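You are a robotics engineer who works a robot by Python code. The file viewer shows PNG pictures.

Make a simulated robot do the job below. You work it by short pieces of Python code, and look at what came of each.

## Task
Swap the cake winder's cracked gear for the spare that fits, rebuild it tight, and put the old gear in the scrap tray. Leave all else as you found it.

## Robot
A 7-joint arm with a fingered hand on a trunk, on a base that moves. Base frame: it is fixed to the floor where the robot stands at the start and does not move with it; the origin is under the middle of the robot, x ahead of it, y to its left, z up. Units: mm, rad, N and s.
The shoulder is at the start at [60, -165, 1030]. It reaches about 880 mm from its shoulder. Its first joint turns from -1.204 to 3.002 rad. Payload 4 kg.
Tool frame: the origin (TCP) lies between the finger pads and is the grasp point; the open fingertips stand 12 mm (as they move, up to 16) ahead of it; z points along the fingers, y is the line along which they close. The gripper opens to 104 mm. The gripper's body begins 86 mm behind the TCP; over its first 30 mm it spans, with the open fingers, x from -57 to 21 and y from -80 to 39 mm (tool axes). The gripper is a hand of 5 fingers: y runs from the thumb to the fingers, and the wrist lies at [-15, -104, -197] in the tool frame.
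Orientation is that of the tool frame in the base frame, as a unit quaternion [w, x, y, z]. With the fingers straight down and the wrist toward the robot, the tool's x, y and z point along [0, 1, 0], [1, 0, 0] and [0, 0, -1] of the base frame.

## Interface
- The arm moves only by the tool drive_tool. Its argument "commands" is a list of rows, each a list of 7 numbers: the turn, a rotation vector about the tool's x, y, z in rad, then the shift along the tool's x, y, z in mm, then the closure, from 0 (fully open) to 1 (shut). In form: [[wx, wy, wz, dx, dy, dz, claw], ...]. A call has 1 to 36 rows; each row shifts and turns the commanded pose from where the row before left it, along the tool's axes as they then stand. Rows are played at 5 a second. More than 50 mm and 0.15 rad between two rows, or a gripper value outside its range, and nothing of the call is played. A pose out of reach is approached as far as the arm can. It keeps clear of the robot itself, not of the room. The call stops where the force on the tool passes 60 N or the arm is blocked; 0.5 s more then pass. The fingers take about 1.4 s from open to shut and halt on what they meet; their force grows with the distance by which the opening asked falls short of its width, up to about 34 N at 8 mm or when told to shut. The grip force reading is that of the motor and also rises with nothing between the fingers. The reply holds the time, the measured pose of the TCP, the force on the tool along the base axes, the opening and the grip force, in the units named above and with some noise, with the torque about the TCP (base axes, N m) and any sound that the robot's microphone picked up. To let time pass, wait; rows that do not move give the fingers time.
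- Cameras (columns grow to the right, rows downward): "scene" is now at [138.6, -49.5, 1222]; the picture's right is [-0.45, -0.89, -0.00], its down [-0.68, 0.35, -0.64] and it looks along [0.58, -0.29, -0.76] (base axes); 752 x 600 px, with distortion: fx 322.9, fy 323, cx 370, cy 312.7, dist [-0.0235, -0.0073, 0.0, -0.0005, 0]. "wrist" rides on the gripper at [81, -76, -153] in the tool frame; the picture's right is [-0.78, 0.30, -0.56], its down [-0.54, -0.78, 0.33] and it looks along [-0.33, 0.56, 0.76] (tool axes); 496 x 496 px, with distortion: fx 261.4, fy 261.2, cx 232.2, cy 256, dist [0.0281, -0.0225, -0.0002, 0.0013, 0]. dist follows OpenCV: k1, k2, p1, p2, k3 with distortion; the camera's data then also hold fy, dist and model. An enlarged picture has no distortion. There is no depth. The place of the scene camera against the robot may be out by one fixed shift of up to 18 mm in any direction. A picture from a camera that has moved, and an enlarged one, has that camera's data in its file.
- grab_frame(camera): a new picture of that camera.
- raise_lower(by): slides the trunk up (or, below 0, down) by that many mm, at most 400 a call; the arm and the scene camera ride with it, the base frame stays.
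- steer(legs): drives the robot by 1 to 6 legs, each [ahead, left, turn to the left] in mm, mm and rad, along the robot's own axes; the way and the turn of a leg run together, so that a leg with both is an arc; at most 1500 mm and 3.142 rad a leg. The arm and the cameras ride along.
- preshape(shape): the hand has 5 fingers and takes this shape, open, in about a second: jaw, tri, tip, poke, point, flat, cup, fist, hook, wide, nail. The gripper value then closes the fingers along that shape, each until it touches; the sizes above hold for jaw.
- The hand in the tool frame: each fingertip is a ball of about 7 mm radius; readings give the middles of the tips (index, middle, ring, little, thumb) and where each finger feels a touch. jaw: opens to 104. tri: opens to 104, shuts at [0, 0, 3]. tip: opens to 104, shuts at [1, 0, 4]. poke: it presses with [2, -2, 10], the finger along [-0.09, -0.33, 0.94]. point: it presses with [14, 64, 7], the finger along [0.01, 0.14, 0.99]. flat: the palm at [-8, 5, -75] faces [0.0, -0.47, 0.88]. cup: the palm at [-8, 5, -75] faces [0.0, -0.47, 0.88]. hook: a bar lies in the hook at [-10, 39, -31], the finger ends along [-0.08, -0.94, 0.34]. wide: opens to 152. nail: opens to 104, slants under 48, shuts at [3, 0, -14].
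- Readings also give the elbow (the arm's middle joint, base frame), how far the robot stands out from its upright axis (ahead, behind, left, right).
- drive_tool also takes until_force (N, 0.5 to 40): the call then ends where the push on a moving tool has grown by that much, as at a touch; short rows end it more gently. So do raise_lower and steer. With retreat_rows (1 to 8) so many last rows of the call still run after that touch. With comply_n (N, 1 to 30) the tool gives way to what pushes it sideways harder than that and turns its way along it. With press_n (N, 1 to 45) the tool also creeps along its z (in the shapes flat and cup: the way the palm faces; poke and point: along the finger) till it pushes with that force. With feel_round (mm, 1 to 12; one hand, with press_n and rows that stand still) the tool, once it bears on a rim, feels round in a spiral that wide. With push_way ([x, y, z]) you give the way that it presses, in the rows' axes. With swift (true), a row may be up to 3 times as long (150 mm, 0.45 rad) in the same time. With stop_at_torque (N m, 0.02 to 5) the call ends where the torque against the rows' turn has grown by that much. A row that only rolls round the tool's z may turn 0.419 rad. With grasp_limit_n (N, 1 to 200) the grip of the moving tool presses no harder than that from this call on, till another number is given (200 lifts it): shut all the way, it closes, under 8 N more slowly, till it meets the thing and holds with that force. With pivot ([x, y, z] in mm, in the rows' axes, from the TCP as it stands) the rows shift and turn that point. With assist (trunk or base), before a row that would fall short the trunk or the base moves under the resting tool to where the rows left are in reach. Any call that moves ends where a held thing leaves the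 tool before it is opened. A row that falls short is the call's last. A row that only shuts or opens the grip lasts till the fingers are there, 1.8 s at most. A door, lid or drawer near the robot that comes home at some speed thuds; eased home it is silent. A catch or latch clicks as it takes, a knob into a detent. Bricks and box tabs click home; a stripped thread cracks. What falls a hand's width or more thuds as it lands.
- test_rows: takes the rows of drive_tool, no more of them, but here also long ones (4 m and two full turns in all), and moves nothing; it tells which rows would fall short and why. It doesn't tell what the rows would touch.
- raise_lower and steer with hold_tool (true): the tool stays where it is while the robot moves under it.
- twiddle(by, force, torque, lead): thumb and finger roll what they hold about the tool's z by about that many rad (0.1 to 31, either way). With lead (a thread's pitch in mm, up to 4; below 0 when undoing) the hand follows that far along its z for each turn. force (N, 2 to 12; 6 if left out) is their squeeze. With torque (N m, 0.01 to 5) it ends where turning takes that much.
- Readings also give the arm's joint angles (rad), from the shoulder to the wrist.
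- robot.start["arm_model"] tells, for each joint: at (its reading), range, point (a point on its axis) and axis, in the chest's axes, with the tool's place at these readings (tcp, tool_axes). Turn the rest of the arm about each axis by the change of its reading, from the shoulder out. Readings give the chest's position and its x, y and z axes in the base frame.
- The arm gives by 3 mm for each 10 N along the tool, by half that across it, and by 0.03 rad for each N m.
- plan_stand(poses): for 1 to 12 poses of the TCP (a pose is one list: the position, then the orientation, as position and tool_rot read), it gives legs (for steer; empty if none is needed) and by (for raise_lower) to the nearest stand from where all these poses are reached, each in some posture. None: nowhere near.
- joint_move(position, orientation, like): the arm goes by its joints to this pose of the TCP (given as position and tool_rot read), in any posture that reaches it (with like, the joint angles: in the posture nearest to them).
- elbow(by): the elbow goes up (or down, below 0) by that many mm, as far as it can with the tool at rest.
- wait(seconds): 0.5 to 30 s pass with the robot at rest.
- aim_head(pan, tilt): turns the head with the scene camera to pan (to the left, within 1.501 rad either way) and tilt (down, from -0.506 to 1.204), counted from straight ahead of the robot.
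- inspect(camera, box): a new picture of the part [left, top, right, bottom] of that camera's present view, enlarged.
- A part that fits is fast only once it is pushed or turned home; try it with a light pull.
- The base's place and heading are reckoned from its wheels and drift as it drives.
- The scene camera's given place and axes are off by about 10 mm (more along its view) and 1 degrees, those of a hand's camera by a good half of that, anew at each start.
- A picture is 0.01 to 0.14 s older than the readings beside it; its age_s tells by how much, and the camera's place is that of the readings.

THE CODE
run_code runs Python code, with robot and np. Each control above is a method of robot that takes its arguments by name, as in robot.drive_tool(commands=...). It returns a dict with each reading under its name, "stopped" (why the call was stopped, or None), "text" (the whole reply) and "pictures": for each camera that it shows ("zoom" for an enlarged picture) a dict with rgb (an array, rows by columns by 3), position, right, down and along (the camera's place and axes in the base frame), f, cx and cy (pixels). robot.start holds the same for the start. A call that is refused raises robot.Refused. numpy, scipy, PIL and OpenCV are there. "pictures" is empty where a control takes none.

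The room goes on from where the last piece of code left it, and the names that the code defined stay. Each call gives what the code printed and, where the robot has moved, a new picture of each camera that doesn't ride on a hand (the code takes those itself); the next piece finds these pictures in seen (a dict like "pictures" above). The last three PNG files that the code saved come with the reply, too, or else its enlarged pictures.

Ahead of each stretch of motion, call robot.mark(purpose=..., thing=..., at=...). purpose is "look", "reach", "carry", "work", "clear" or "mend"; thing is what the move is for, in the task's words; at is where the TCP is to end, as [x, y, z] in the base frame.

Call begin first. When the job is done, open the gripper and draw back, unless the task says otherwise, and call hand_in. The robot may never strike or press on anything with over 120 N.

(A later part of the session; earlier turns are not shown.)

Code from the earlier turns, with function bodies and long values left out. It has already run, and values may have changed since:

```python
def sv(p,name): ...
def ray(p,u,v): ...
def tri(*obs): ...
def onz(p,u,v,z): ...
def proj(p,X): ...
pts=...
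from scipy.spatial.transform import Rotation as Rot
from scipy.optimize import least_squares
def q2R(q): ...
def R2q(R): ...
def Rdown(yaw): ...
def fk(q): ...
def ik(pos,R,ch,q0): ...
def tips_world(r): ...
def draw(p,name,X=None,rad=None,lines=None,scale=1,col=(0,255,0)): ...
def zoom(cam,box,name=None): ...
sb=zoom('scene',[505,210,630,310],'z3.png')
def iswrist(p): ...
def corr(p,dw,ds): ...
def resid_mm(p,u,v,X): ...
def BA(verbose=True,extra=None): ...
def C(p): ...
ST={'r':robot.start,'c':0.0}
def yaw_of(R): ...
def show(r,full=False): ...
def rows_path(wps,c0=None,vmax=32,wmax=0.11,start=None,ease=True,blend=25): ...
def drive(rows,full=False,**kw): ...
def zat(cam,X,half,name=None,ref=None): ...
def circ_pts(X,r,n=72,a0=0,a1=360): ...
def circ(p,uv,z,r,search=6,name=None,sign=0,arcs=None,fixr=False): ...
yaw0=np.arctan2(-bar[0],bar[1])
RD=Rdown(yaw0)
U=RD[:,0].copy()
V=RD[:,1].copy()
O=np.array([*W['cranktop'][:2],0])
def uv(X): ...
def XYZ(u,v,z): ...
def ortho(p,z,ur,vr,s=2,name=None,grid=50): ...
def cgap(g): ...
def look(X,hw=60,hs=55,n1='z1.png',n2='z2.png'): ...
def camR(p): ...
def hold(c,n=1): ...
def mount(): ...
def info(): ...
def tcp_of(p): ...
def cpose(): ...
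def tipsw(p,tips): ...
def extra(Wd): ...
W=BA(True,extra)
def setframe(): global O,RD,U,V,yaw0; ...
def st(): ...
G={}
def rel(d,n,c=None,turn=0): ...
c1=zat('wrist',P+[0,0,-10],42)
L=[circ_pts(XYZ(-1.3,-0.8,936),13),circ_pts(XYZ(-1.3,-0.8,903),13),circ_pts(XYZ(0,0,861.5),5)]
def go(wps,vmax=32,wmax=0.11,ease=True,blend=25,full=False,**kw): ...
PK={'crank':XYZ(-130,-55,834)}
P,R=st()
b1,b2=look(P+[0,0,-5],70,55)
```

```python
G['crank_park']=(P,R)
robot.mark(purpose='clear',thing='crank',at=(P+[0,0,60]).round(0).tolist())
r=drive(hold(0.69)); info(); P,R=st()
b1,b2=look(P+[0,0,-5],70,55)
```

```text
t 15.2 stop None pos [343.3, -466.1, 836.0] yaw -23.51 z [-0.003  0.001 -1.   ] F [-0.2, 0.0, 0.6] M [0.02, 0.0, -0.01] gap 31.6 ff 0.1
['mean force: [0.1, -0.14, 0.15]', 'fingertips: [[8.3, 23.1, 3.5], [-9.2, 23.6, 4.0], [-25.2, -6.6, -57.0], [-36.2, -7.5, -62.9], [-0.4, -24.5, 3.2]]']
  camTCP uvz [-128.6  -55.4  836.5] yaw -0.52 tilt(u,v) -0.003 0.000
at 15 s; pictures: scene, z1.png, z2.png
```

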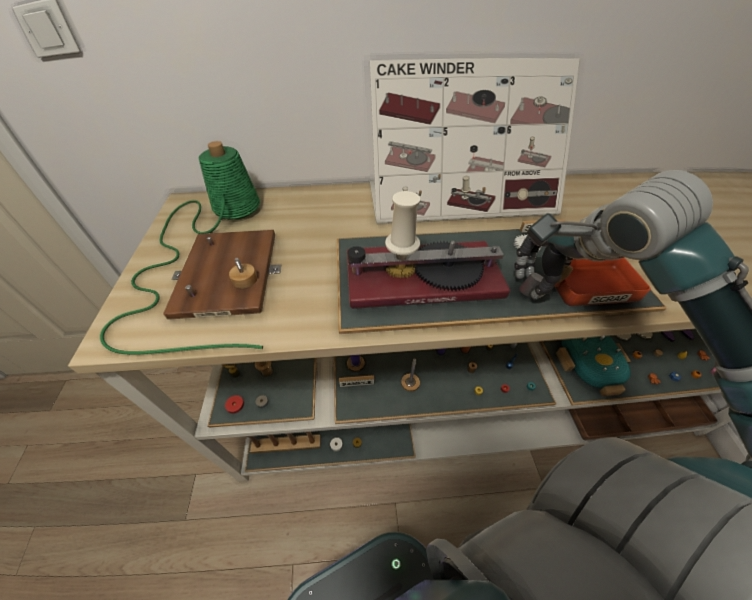

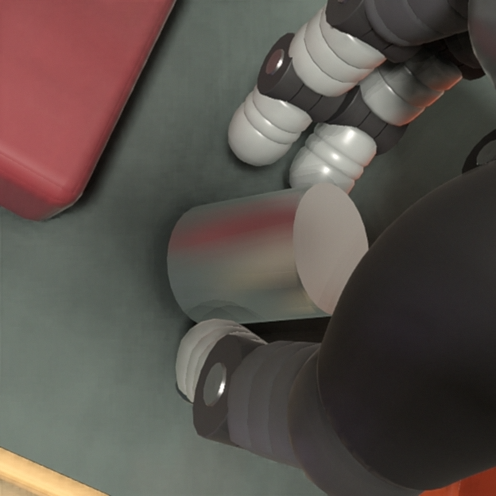

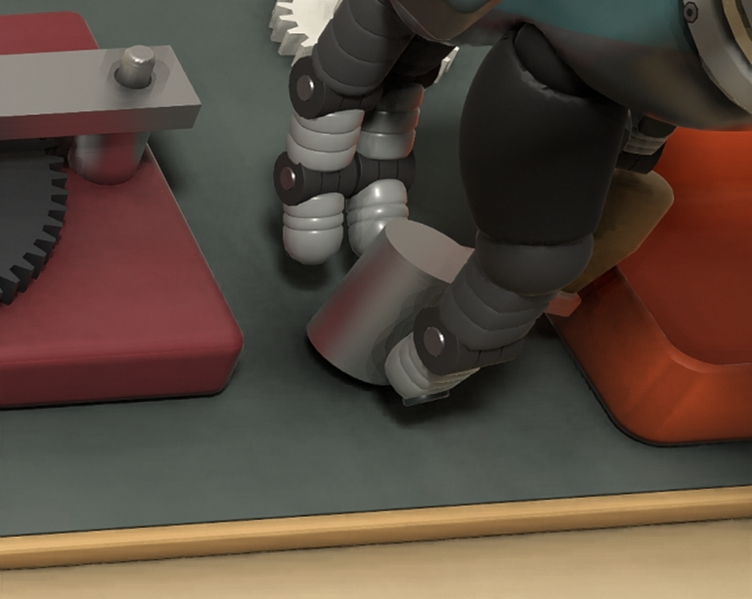

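```python
b3=zat('wrist',P+[0,0,-5],70,'z1.png')
b4=zat('scene',XYZ(-160,-55,845),55,'z2.png')
wf=robot.grab_frame(camera='wrist')['pictures']['wrist']; draw(wf,'z3.png',scale=2)
```

```text
at 15 s; pictures: z1.png, z2.png, z3.png
```

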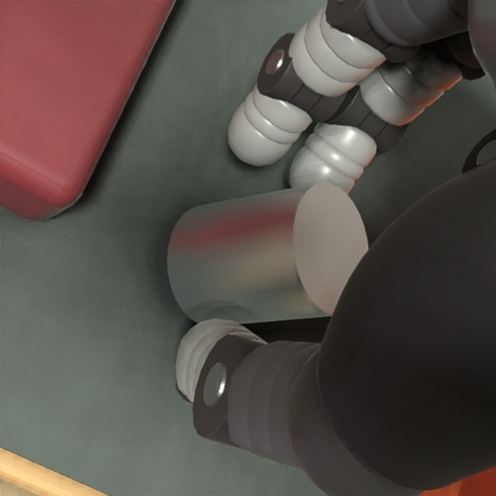

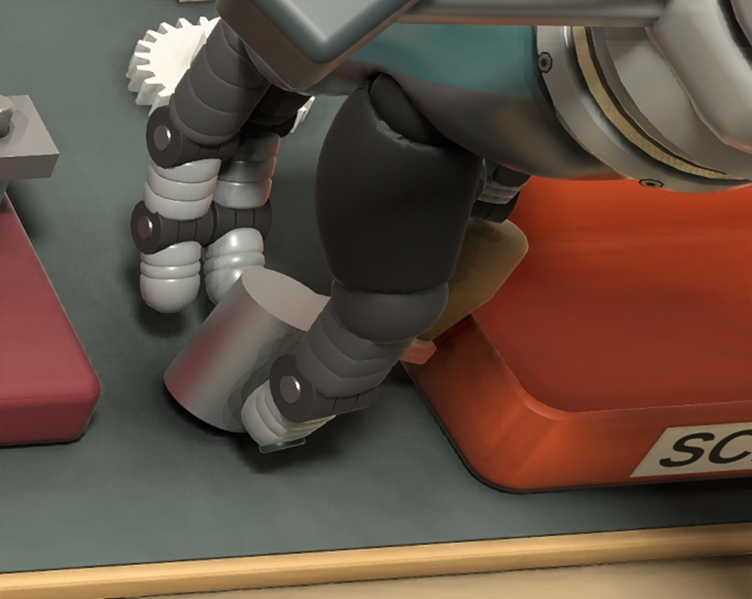

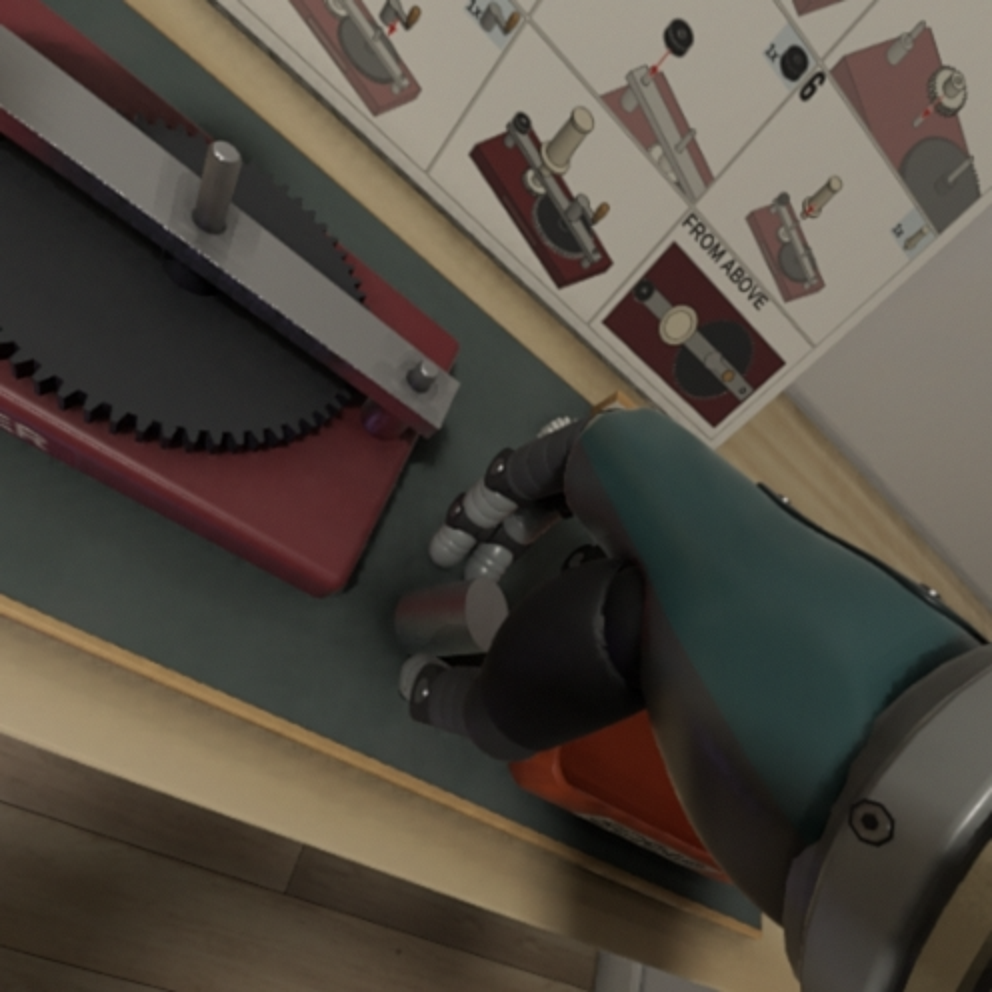

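```python
def crank_lines(B,Rc,H=33):
    """B foot centre; Rc columns: arm direction, side, axis"""
    def T_(a): return np.array(B)+np.array(a)@Rc.T
    a=np.radians(np.linspace(0,360,49)); c=np.stack([np.cos(a),np.sin(a),0*a],1)
    L=[T_(13*c),T_(13*c+[0,0,H])]
    for z in (H,H-7): L.append(T_([[11,6,z],[43,6,z],[43,-6,z],[11,-6,z]]))
    L.append(T_(5*c+[38,0,H])); L.append(T_(8.5*c+[38,0,H+14])); L.append(T_(8*c+[38,0,H+29]))
    return L
def curve_d(p,L,u,v):
    q=proj(p,L); a=q[:-1]; b=q[1:]; ab=b-a; t=np.clip((([u,v]-a)*ab).sum(1)/((ab**2).sum(1)+1e-9),0,1)
    return np.min(np.linalg.norm(a+ab*t[:,None]-[u,v],axis=1))
R0c=np.stack([-U,np.cross([0,0,1],-U),[0,0,1]],1)
obs=[(b3,1,[(329,183),(302,197),(294,232),(303,283),(322,311),(355,205),(368,245)]),
     (b3,0,[(190,209),(172,232),(167,262),(174,295),(192,319)]),
     (b4,1,[(246,269),(243,283),(258,308),(280,323),(275,271),(303,284)]),
     (b4,0,[(164,380),(172,398),(195,418),(220,429),(243,432)])]
def f(x):
    L=crank_lines(x[:3],Rot.from_rotvec([x[3],x[4],0]).as_matrix()@R0c)
    return np.array([curve_d(C(p),L[i],u,v) for p,i,q in obs for u,v in q])
s=least_squares(f,np.r_[XYZ(-130,-56,814),(-0.3*V)[:2]],x_scale=[1,1,1,.02,.02])
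Rc=Rot.from_rotvec([s.x[3],s.x[4],0]).as_matrix()@R0c; B=s.x[:3]
print(uv(B),'axis',Rc[:,2]@U,Rc[:,2]@V,np.degrees(np.arccos(Rc[2,2])),s.fun.round(1))
L=crank_lines(B,Rc)
print('arm end',[uv(x) for x in L[3]],'lowest',L[0][:,2].min())
tr=tri((C(b4),470,318),(C(sb),322,400)); 
print('tray corner on mat',uv(onz(C(b4),403,363,810)),uv(onz(C(b4),470,470,810)))
for z in (830,835,840): print(z,uv(onz(C(sb),277,308,z)),uv(onz(C(sb),393,500,z)))
Tt=tipsw(b3,ST['r']['fingertips'])
for t in Tt[[0,1,4]]:
    d=Rc.T@(t-B); print(d.round(1),np.hypot(d[0],d[1]).round(1))
draw(C(b3),'z1.png',Tt,7,lines=L,scale=1.5); draw(C(b4),'z2.png',lines=L,scale=1.5)
```

```text
[-132.7  -54.4  813.6] axis 0.17871258123032788 -0.057049283322283664 10.8126078639693 [12.  16.6 44.6 16.1 17.6 22.  27.3  8.2  3.5  1.4  1.7  0.8  2.6 11.5 33.  18.5  7.7 13.3  1.3  6.8  8.4  3.8  1.5]
arm end [array([-138.8,  -49.9,  841.4]), array([-170.3,  -50.1,  847.1]), array([-170.4,  -62.1,  846.4]), array([-138.9,  -61.9,  840.7])] lowest 811.1202892515064
tray corner on mat [-188.7  -44.6  810. ] [-188.5  -82.9  810. ]
830 [-196.2    1.8  830. ] [-192.4  -81.3  830. ]
835 [-191.6   -3.7  835. ] [-187.7  -85.6  835. ]
840 [-186.9   -9.   840. ] [-183.1  -89.9  840. ]
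[-8.6 23.2 20. ] 24.8
[ 8.6 23.5 16.4] 25.0
[ -0.1 -24.4  21.6] 24.4
at 15 s; pictures: z1.png, z2.png
```

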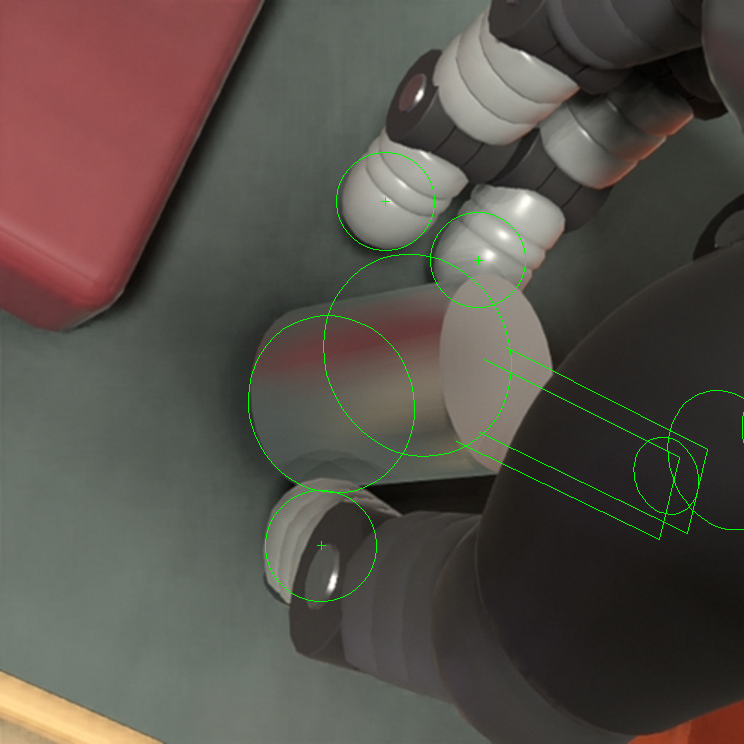

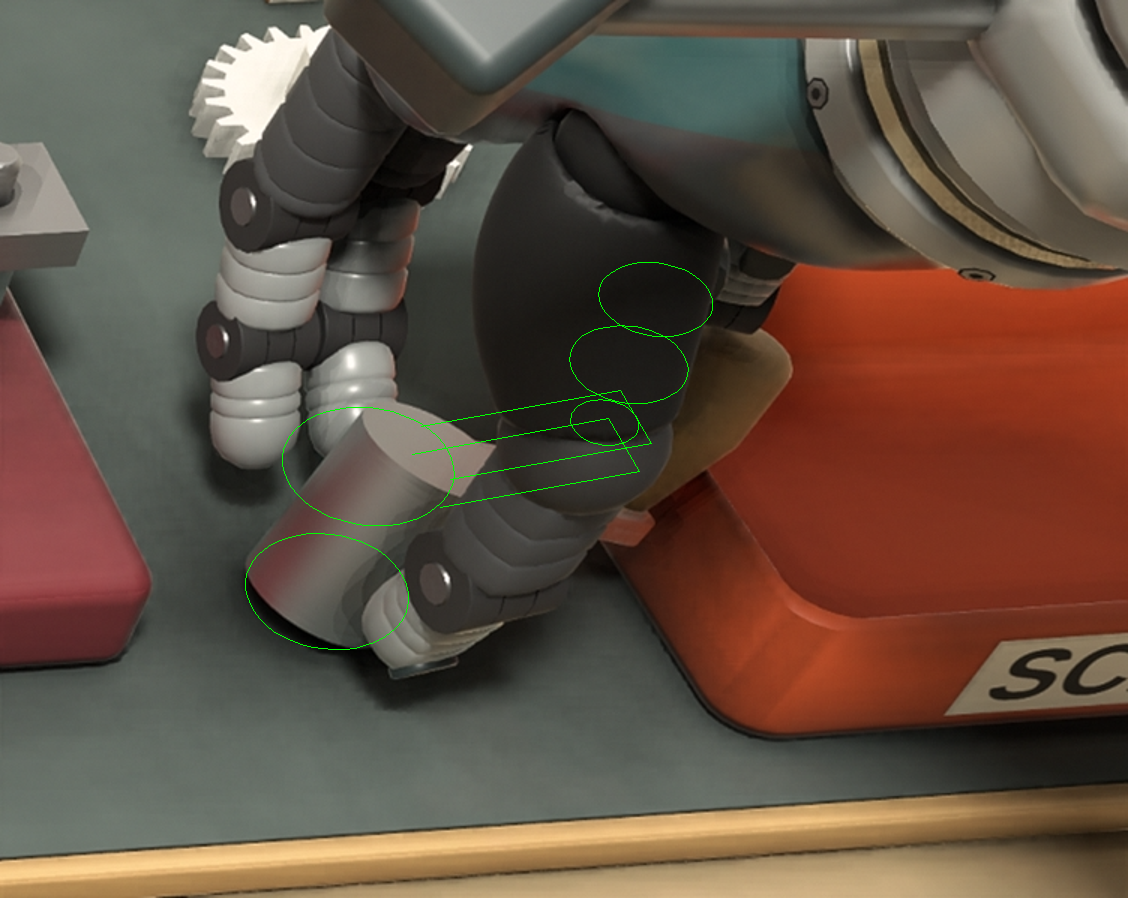

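```python
s=least_squares(f,np.r_[XYZ(-130,-56,814),(0.35*V)[:2]],x_scale=[1,1,1,.02,.02])
Rc=Rot.from_rotvec([s.x[3],s.x[4],0]).as_matrix()@R0c; B=s.x[:3]
print(uv(B),'axis',Rc[:,2]@U,Rc[:,2]@V,np.degrees(np.arccos(Rc[2,2])),s.fun.round(1))
L=crank_lines(B,Rc)
print('arm end',[uv(x) for x in L[3]],'lowest',L[0][:,2].min())
print('knob',[ (uv(l[np.argmin(l@U)])) for l in L[4:]])
for t in Tt[[0,1,4]]:
    d=Rc.T@(t-B); print(d.round(1),np.hypot(d[0],d[1]).round(1))
draw(C(b3),'z1.png',Tt,7,lines=L,scale=1.5); draw(C(b4),'z2.png',lines=L,scale=1.5)
```

```text
[-129.7  -54.9  813.2] axis -0.30468168223246433 0.08315574281203292 18.410661263131843 [1.6 1.5 0.8 1.5 0.  1.2 1.  0.7 1.1 1.1 0.7 0.3 1.1 2.9 1.8 1.8 0.6 1.7 2.5 0.5 1.5 0.9 1.2]
arm end [array([-148.1,  -46.9,  834. ]), array([-178.5,  -47.3,  824.2]), array([-178.7,  -59.3,  825.2]), array([-148.2,  -58.9,  835. ])] lowest 809.0548778301435
knob [array([-180.8,  -52.7,  831.4]), array([-188.4,  -51.6,  843.6]), array([-192.4,  -50.4,  858. ])]
[-15.1  21.   17.9] 25.9
[ 1.7 21.2 22.9] 21.3
[ -6.7 -26.6  16.8] 27.4
at 15 s; pictures: z1.png, z2.png
```

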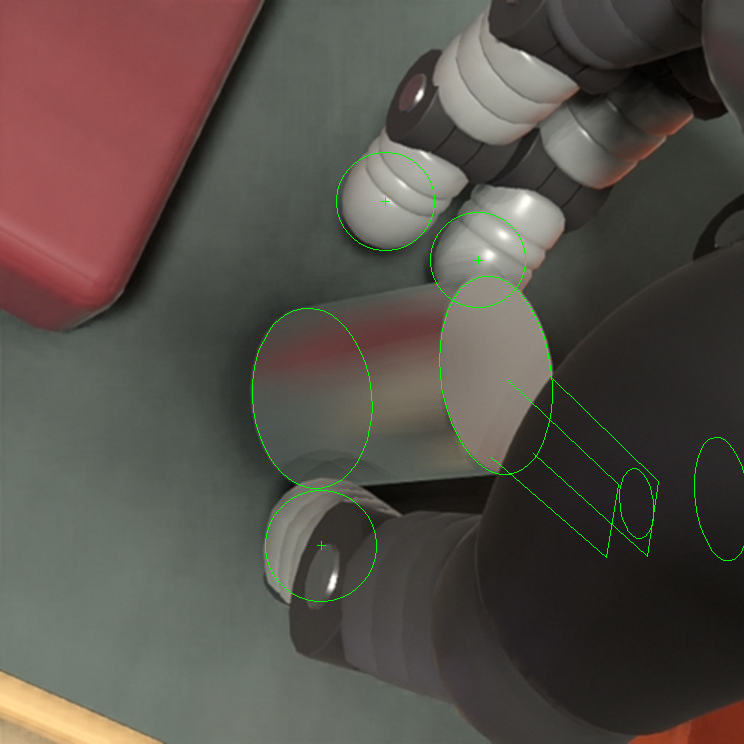

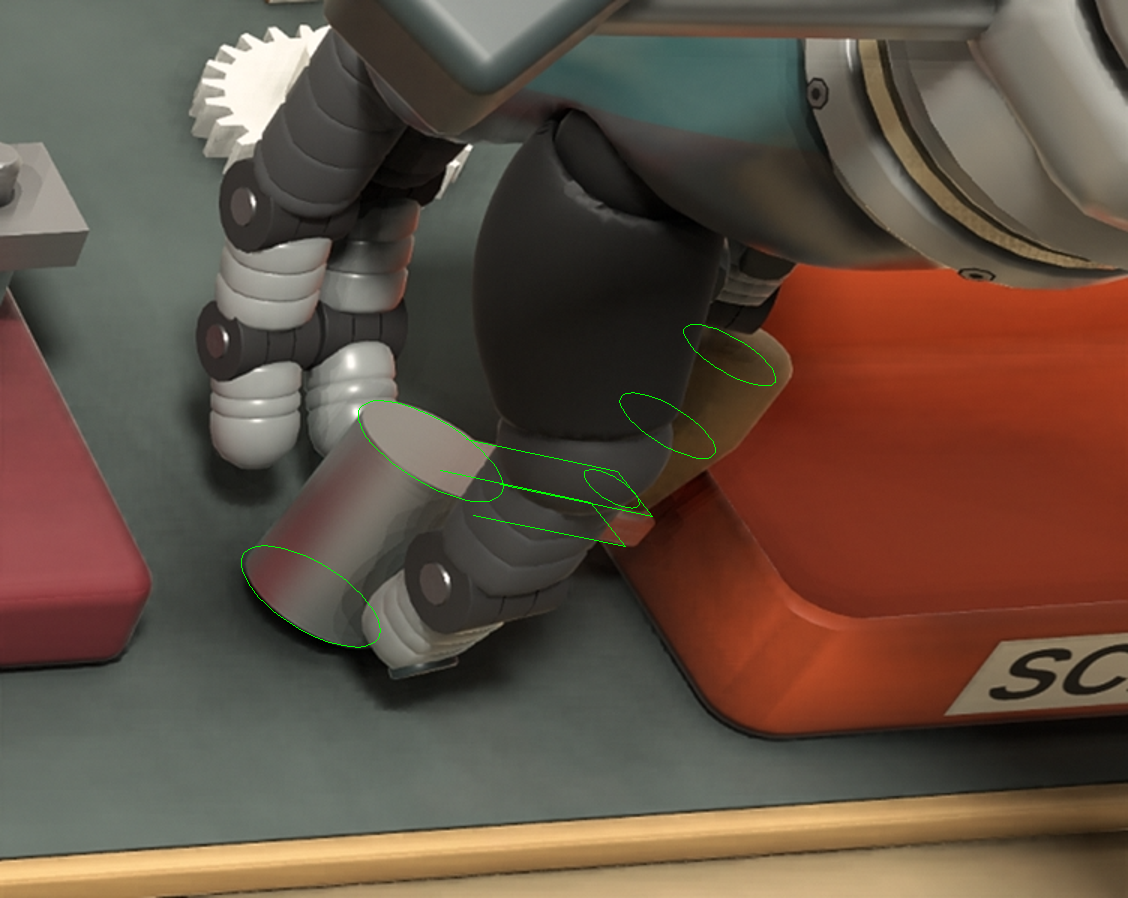

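```python
t1=zoom('wrist',[245,345,335,435],'z1.png')
t2=zoom('scene',[540,255,660,320])
Ls=[]
for z in (831,835,839):
    a=uv(onz(C(b4),470,312,z)); b=uv(onz(C(b4),527,398,z)); c=uv(onz(C(b4),600,412,z)); d=uv(onz(C(b4),740,403,z)); print(z,a,b,c,d)
print('foot front',uv(onz(C(b4),540,492,809)),uv(onz(C(b4),740,481,809)),'foot left',uv(onz(C(b4),403,363,809)),uv(onz(C(b4),465,462,809)))
for z in (831,835,839):
    Ls.append(np.array([XYZ(-188.8,10,z),XYZ(-188.8,-89,z),XYZ(-320,-89,z)]))
Ls.append(np.array([XYZ(-188.8,10,809),XYZ(-188.8,-89,809),XYZ(-320,-89,809)]))
draw(C(t1),'z1.png',lines=Ls,scale=1.5); draw(C(b4),'z2.png',lines=Ls,scale=1.5)
```

```text
831 [-195.8  -47.5  831. ] [-195.6  -78.3  831. ] [-211.1  -84.5  831. ] [-247.   -84.6  831. ]
835 [-192.1  -51.3  835. ] [-191.9  -81.8  835. ] [-207.2  -87.9  835. ] [-242.7  -88.1  835. ]
839 [-188.3  -55.2  839. ] [-188.1  -85.3  839. ] [-203.3  -91.4  839. ] [-238.5  -91.5  839. ]
foot front [-203.5  -90.9  809. ] [-255.5  -91.8  809. ] foot left [-189.6  -43.6  809. ] [-189.4  -79.4  809. ]
at 15 s; pictures: z1.png, z2.png
```

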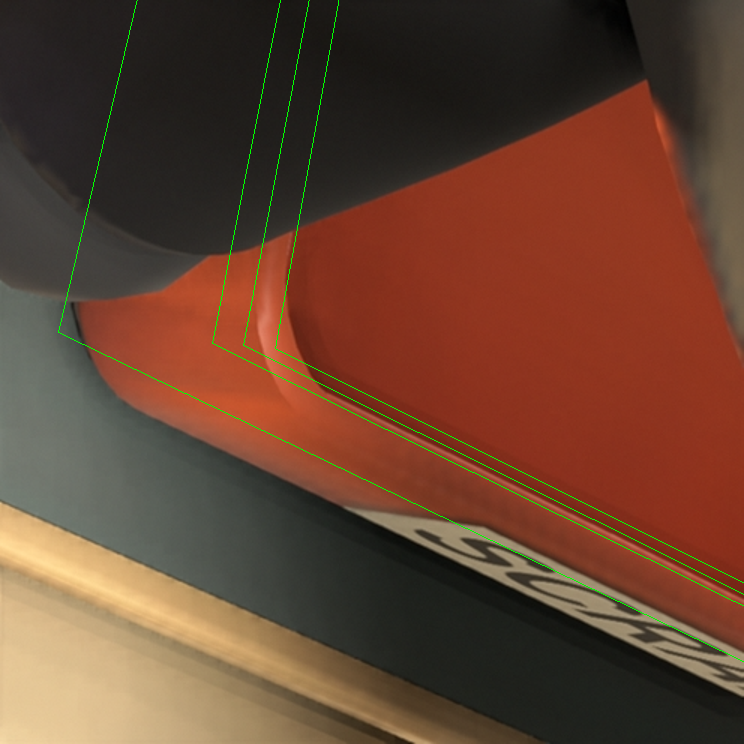

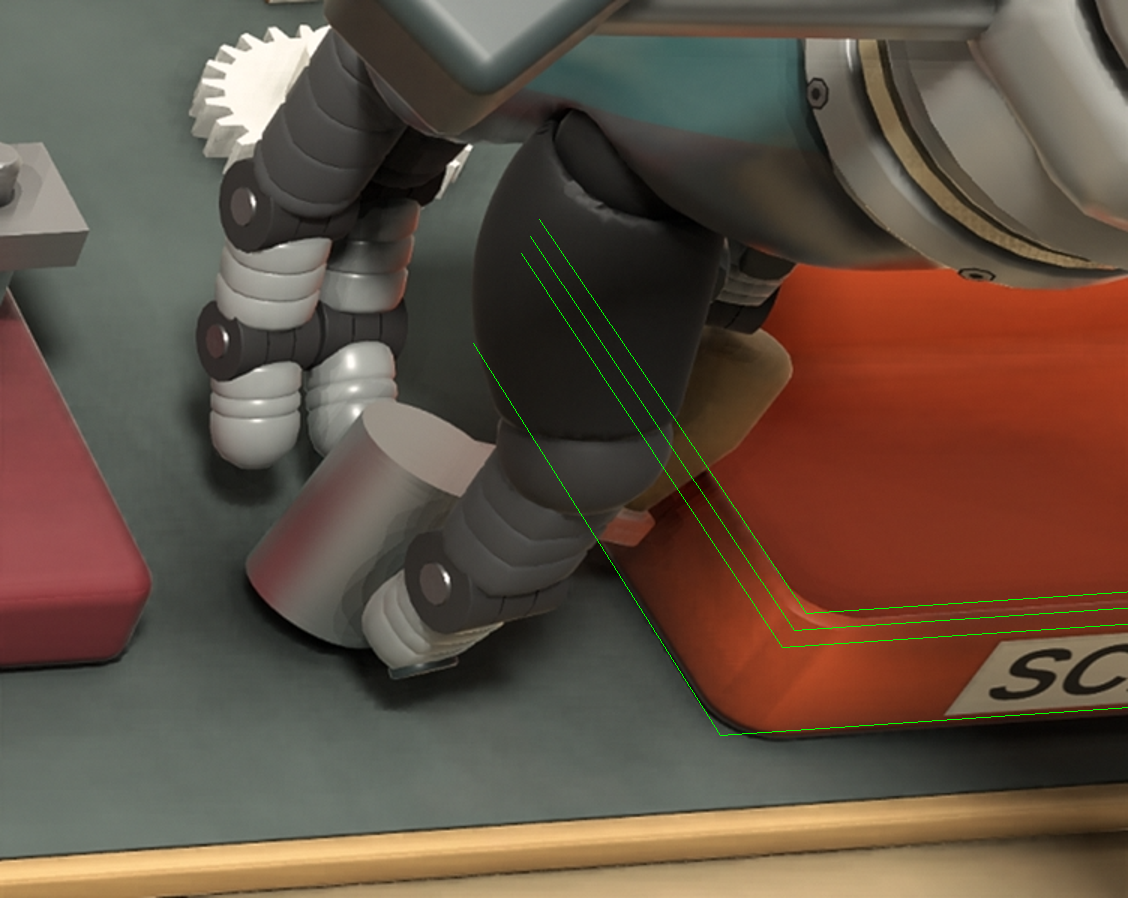

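```python
robot.mark(purpose='mend',thing='crank',at=XYZ(-135,-54,836).round(0).tolist())
rows=rel(-6.5*U+1.2*V,3)
for i,c in enumerate([0.69,0.71,0.74]): rows[i][6]=c
r=drive(rows+hold(1.0),grasp_limit_n=15); info(); P,R=st()
b3=zat('wrist',P+[0,0,-5],60,'z1.png')
b4=zat('scene',XYZ(-160,-55,845),55,'z2.png')
```

```text
t 17.1 stop None pos [342.8, -472.2, 835.5] yaw -23.51 z [-0.003  0.001 -1.   ] F [-0.3, -0.2, -0.1] M [-0.01, 0.01, -0.02] gap 23.1 ff 10.8
['fingertips: [[8.9, 19.3, 4.2], [-9.0, 17.8, 2.6], [-24.9, -6.5, -59.8], [-35.8, -6.8, -65.5], [0.5, -14.6, 2.4]]', 'touch: [[5.6, 14.0, 4.0], [-5.4, 14.0, 1.4], -, -, [0.3, -10.6, 3.7]]']
  camTCP uvz [-135.5  -54.5  835.8] yaw -0.47 tilt(u,v) -0.001 -0.002
at 17 s; pictures: scene, z1.png, z2.png
```

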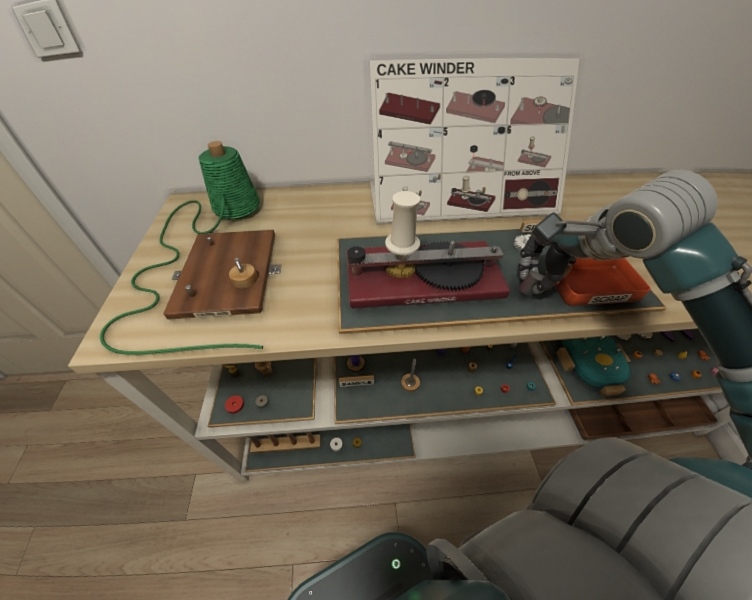

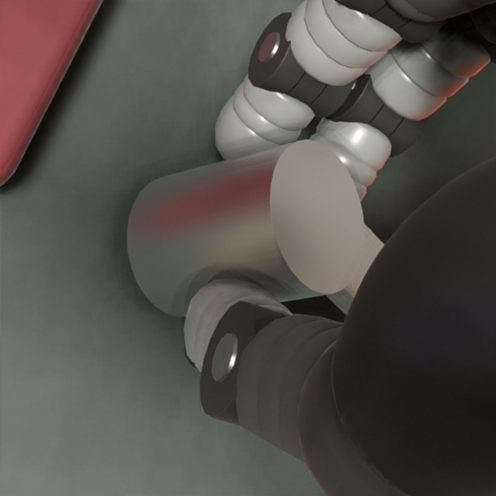

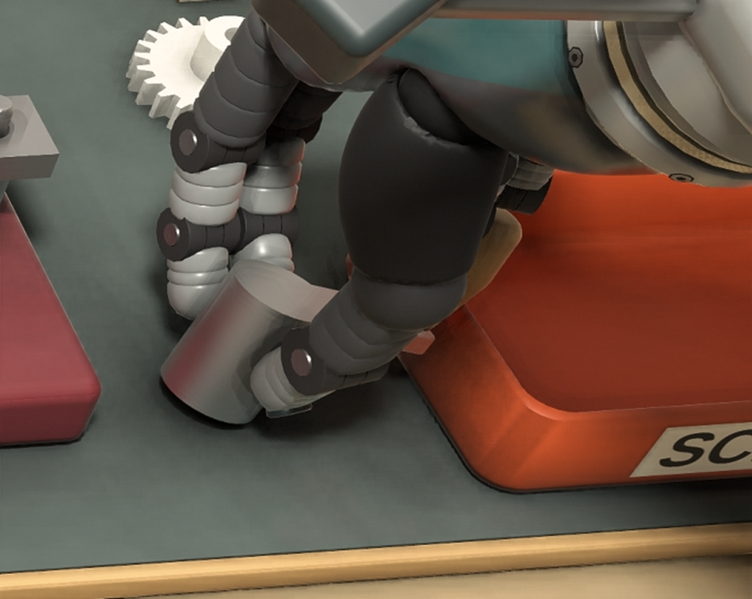

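```python
def fit_crank(obs,B0,tilt0,arm=None,H=33):
    def mk(x): return x[:3],Rot.from_rotvec([x[3],x[4],0]).as_matrix()@Rot.from_rotvec([0,0,x[5]]).as_matrix()@R0c
    cs={id(p):C(p) for p,_,_ in obs}
    def f(x):
        L=crank_lines(*mk(x),H=H)
        return np.array([curve_d(cs[id(p)],L[i],u,v) for p,i,q in obs for u,v in q]+[x[5]*3])
    s=least_squares(f,np.r_[B0,tilt0[:2],0],x_scale=[1,1,1,.02,.02,.02])
    B,Rc=mk(s.x)
    print('foot',uv(B),'axis u,v %.3f %.3f'%(Rc[:,2]@U,Rc[:,2]@V),'tilt %.1f'%np.degrees(np.arccos(Rc[2,2])),'yaw %.1f'%np.degrees(s.x[5]),'rms %.2f'%np.sqrt((s.fun**2).mean()))
    return B,Rc
obs=[(b3,1,[(305,140),(280,157),(270,200),(281,253),(305,283),(328,293),(336,156),(357,195)]),
     (b3,0,[(152,181),(133,203),(127,240),(135,280),(155,307),(178,316)]),
     (b3,2,[(372,230),(383,243),(352,291)]),
     (b4,1,[(236,262),(231,274),(243,295),(268,314),(262,262),(292,272)]),
     (b4,0,[(161,374),(169,393),(191,412),(216,422),(238,423)]),
     (b4,2,[(320,286),(336,290)])]
B,Rc=fit_crank(obs,XYZ(-130,-54,813),0.3*V)
L=crank_lines(B,Rc); print(L[0][:,2].min())
draw(C(b3),'z1.png',lines=L,scale=1.5); draw(C(b4),'z2.png',lines=L,scale=1.5)
```

```text
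foot [-130.   -53.   813.2] axis u,v -0.268 0.115 tilt 16.9 yaw -2.5 rms 1.72
809.456436084308
at 17 s; pictures: z1.png, z2.png
```

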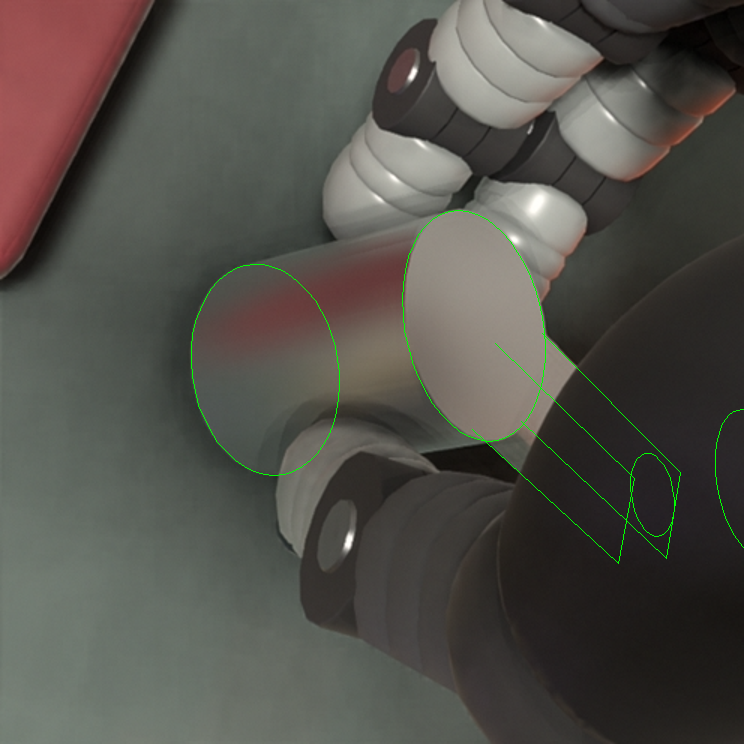

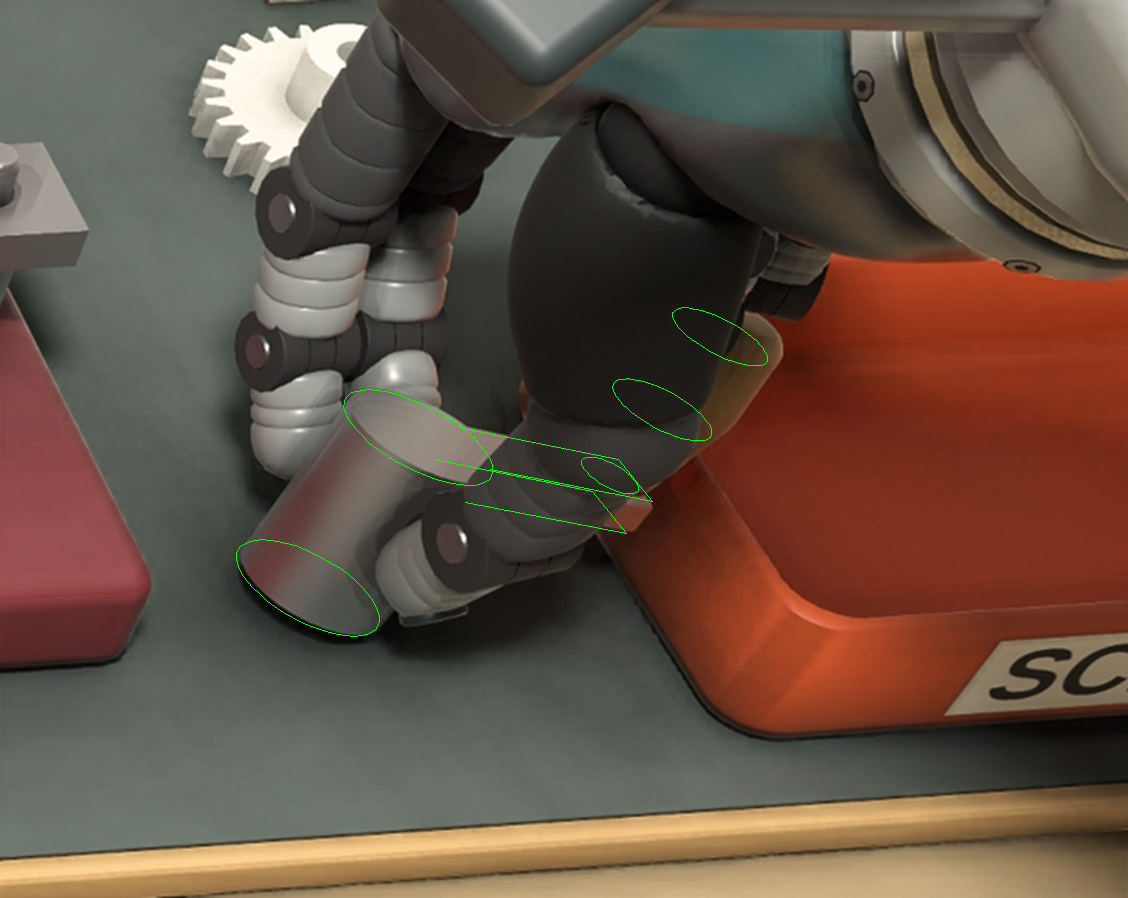

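```python
P,R=cpose()
def hand_for(Bt,Rt,B=None,Rc=None,P=None,R=None):
    D=Rt@Rc.T; return Bt+D@(P-B), D@R
Rt=Rot.from_rotvec(-np.radians(2.0)*V).as_matrix()@R0c
print(Rt[:,2]@U)
h1=hand_for(XYZ(-132,-53,819),Rt,B,Rc,P,R); h2=hand_for(XYZ(-154,-53,816),Rt,B,Rc,P,R)
robot.mark(purpose='mend',thing='crank',at=(h2[0]-[0,0,6]).round(0).tolist())
r=go([(h1[0],h1[1],1.0),(h2[0],h2[1],1.0)],vmax=10,wmax=0.08,blend=6); st()
r=drive(rel([0,0,-10],6),until_force=2.0); info(); P,R=st()
b3=zat('wrist',P+[0,0,-5],60,'z1.png')
b4=zat('scene',XYZ(-170,-55,845),55,'z2.png')
```

```text
0.03489949670250097
t 19.5 stop None pos [334.3, -487.1, 838.4] yaw -19.60 z [-0.001 -0.311 -0.951] F [0.1, 0.3, -0.3] M [0.01, 0.01, 0.02] gap 21.6 ff 15.4
  camTCP uvz [-152.4  -56.3  838.5] yaw 3.53 tilt(u,v) -0.291 0.124
t 21.1 stop stopped in row 6: the force on the tool changed by as much as was asked; the commanded pose now lies on the row's line, as far along as the tool got pos [333.0, -486.0, 834.3] yaw -19.70 z [-0.003 -0.312 -0.95 ] F [0.0, -0.5, 0.1] M [0.01, 0.02, 0.03] gap 21.1 ff 15.3
['fingertips: [[8.6, 17.8, 4.8], [-9.3, 17.3, 3.4], [-25.4, -3.9, -65.5], [-36.5, -6.3, -71.2], [-0.3, -15.6, 1.7]]', 'touch: [[5.9, 14.4, 4.3], [-6.9, 12.8, 2.3], -, -, [-1.0, -10.7, 3.1]]', "stopped in row 6: the force on the tool changed by as much as was asked; the commanded pose now lies on the row's line, as far along as the tool got"]
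  camTCP uvz [-152.   -58.2  833.2] yaw 3.51 tilt(u,v) -0.289 0.125
at 21 s; pictures: scene, z1.png, z2.png
```

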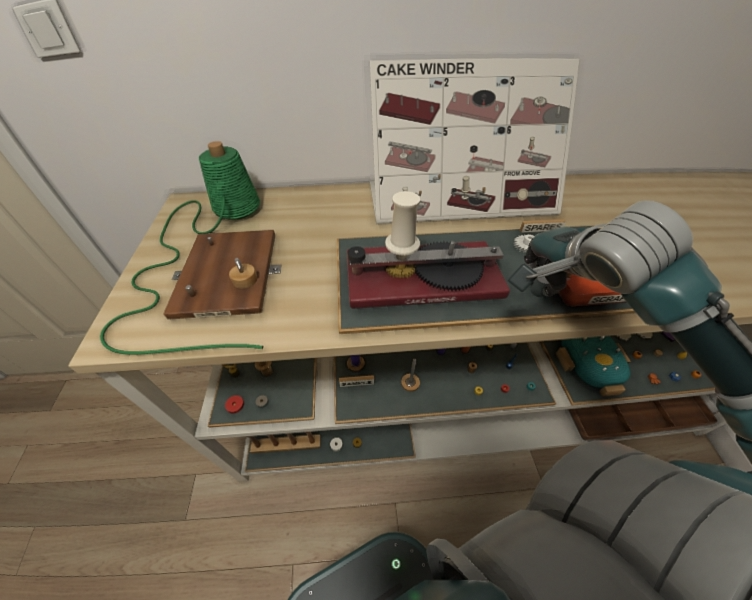

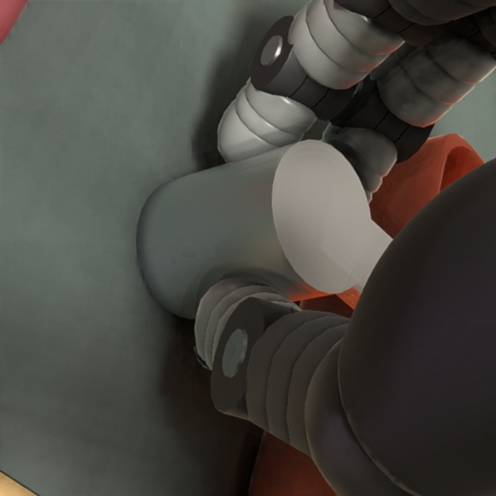

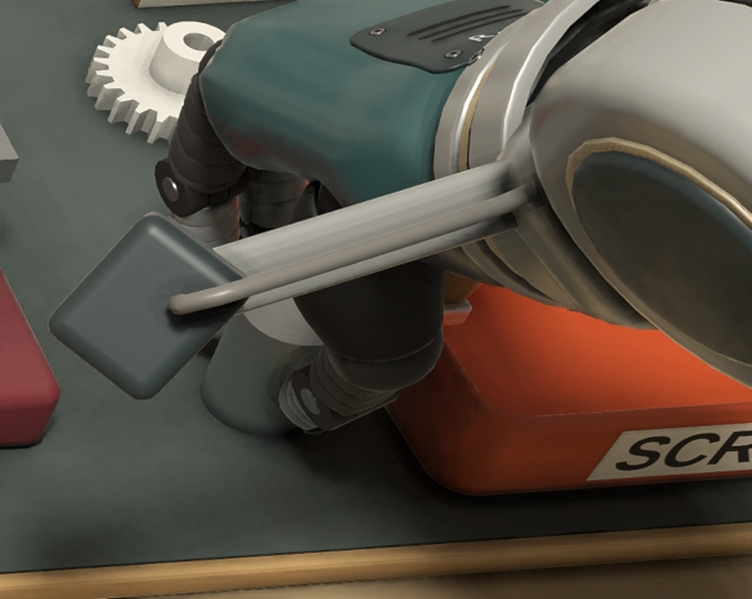

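```python
obs=[(b3,1,[(310,140),(283,156),(272,200),(283,252),(308,284),(330,293),(342,156),(364,197)]),
     (b3,0,[(158,186),(141,210),(136,245),(145,283),(163,307),(188,318)]),
     (b3,2,[(378,225),(392,240),(355,287)]),
     (b4,1,[(245,316),(265,333),(295,344)]),
     (b4,0,[(202,395),(208,411),(228,428),(258,435)])]
B,Rc=fit_crank(obs,XYZ(-154,-54,810),0.0*V)
L=crank_lines(B,Rc); print(L[0][:,2].min(),[uv(x) for x in L[3]])
robot.mark(purpose='clear',thing='crank',at=(P+[0,0,60]).round(0).tolist())
r=drive(hold(0.66)); info(); P,R=st()
b3=zat('wrist',P+[0,0,-5],60,'z1.png')
b4=zat('scene',XYZ(-170,-55,845),55,'z2.png')
```

```text
foot [-154.2  -54.   810.8] axis u,v 0.064 -0.006 tilt 3.7 yaw 1.4 rms 1.47
809.9627537864169 [array([-163.4,  -47.9,  837.5]), array([-195.3,  -47.2,  839.5]), array([-195.6,  -59.1,  839.5]), array([-163.7,  -59.9,  837.4])]
t 22.6 stop None pos [332.6, -486.7, 832.9] yaw -19.70 z [-0.003 -0.312 -0.95 ] F [0.0, 0.1, 0.9] M [0.0, 0.01, -0.01] gap 35.6 ff 0.0
['mean force: [0.18, 0.11, 0.27]', 'fingertips: [[8.5, 23.5, 3.9], [-8.9, 25.0, 4.5], [-24.8, -6.4, -56.6], [-37.4, -7.8, -63.4], [0.2, -24.8, 3.0]]']
  camTCP uvz [-151.9  -57.2  833.3] yaw 3.54 tilt(u,v) -0.290 0.125
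at 23 s; pictures: scene, z1.png, z2.png
```

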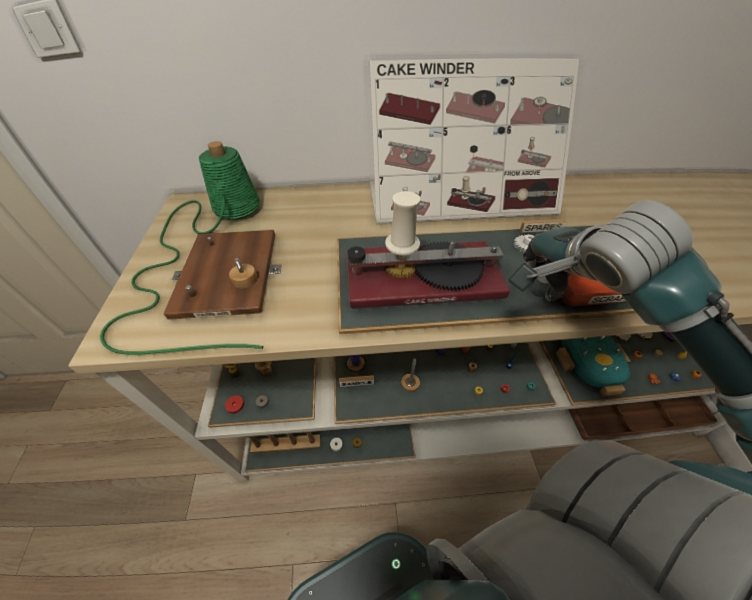

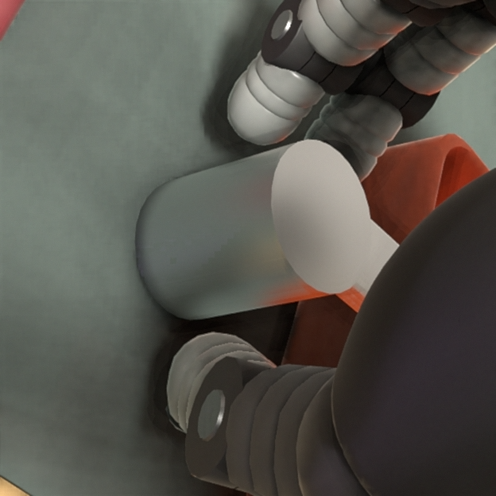

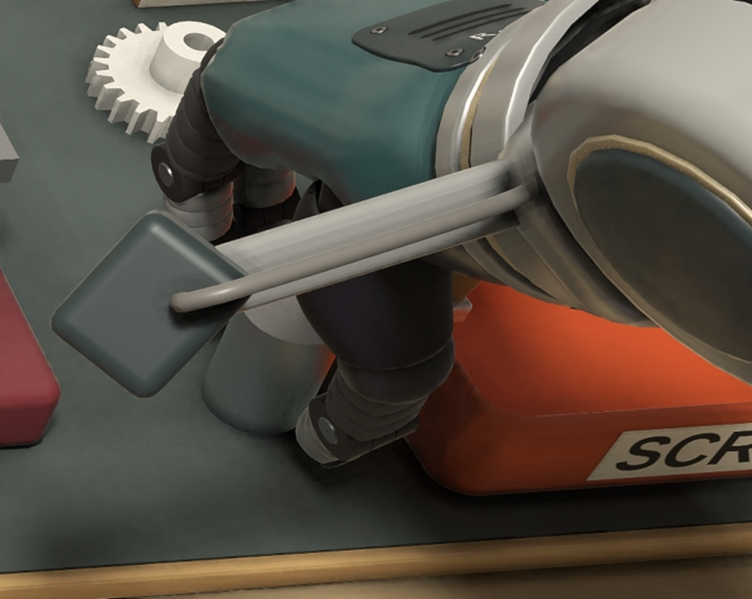

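```python
G['crank_B']=(B,Rc)
robot.mark(purpose='reach',thing='spool',at=XYZ(84,1,943).round(0).tolist())
r=go([(P+[0,0,55],R,cgap(52)),(XYZ(-20,-20,1010),RD,cgap(66)),(XYZ(84,0.5,1005),RD,cgap(66))],vmax=30,blend=28); P,R=st()
d1=zat('wrist',XYZ(84,0,970),70,'z1.png')
d2=zat('scene',XYZ(-170,-55,845),55,'z2.png')
wf=robot.grab_frame(camera='wrist')['pictures']['wrist']; sv(wf,'z3.png')
```

```text
t 25.8 stop None pos [480.6, -291.4, 1003.8] yaw -23.26 z [ 0.  0. -1.] F [0.0, 0.4, 0.3] M [0.01, 0.03, 0.0] gap 64.0 ff 0.1
  camTCP uvz [  86.     0.4 1004.5] yaw -0.17 tilt(u,v) -0.003 -0.000
at 26 s; pictures: scene, z1.png, z2.png, z3.png
```

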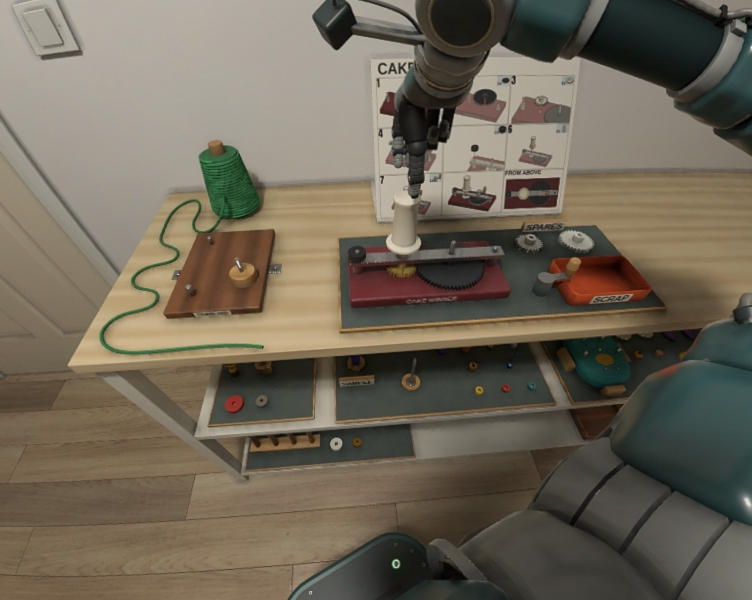

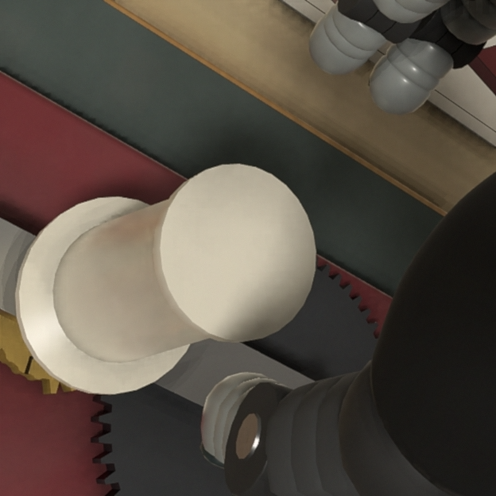

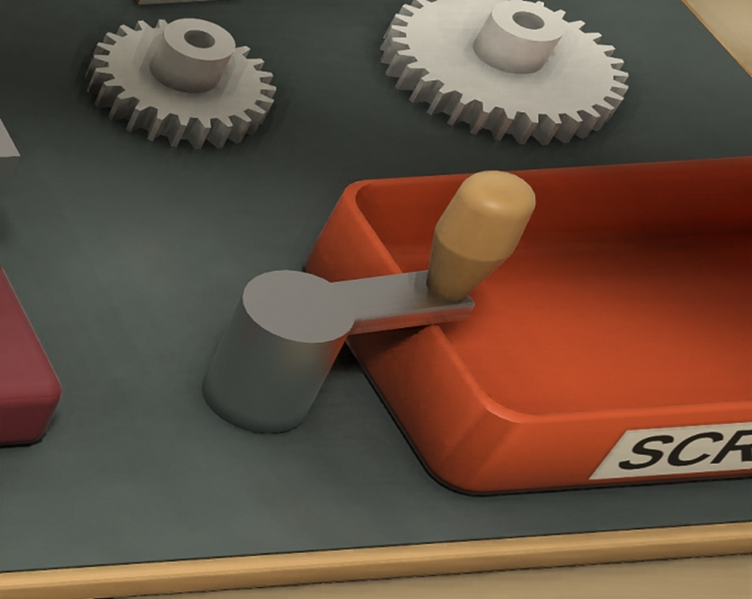

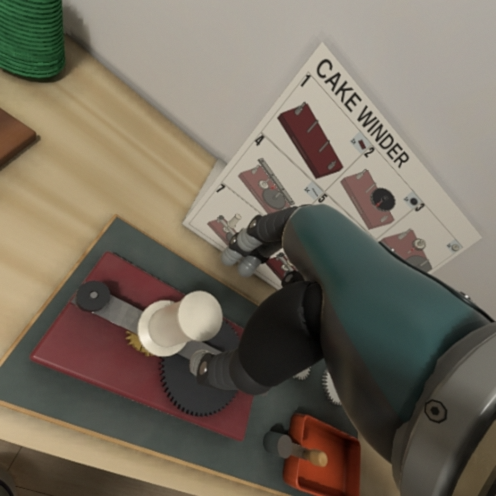

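```python
pts['spooltop'].append(circ(d1,(238,251),970.3,20))
d3=zat('wrist',W['stud'],42,'z1.png')
d4=zat('scene',XYZ(150,0,865),52,'z2.png')
print('tray foot',uv(onz(C(d2),480,494,809)),uv(onz(C(d2),700,485,809)),uv(onz(C(d2),350,352,809)),uv(onz(C(d2),420,458,809)))
u_,v_=proj(C(d3),W['stud'])[0]; print(u_,v_)
```

```text
circle [ 478.6 -291.1  970.3] r 19.89 uv 241.6 249.1 inl 117 / 117
tray foot [-198.5  -90.5  809. ] [-255.4  -92.3  809. ] [-188.5  -38.6  809. ] [-189.2  -77.3  809. ]
245.40007708252858 250.4476022708763
at 26 s; pictures: z1.png, z2.png
```

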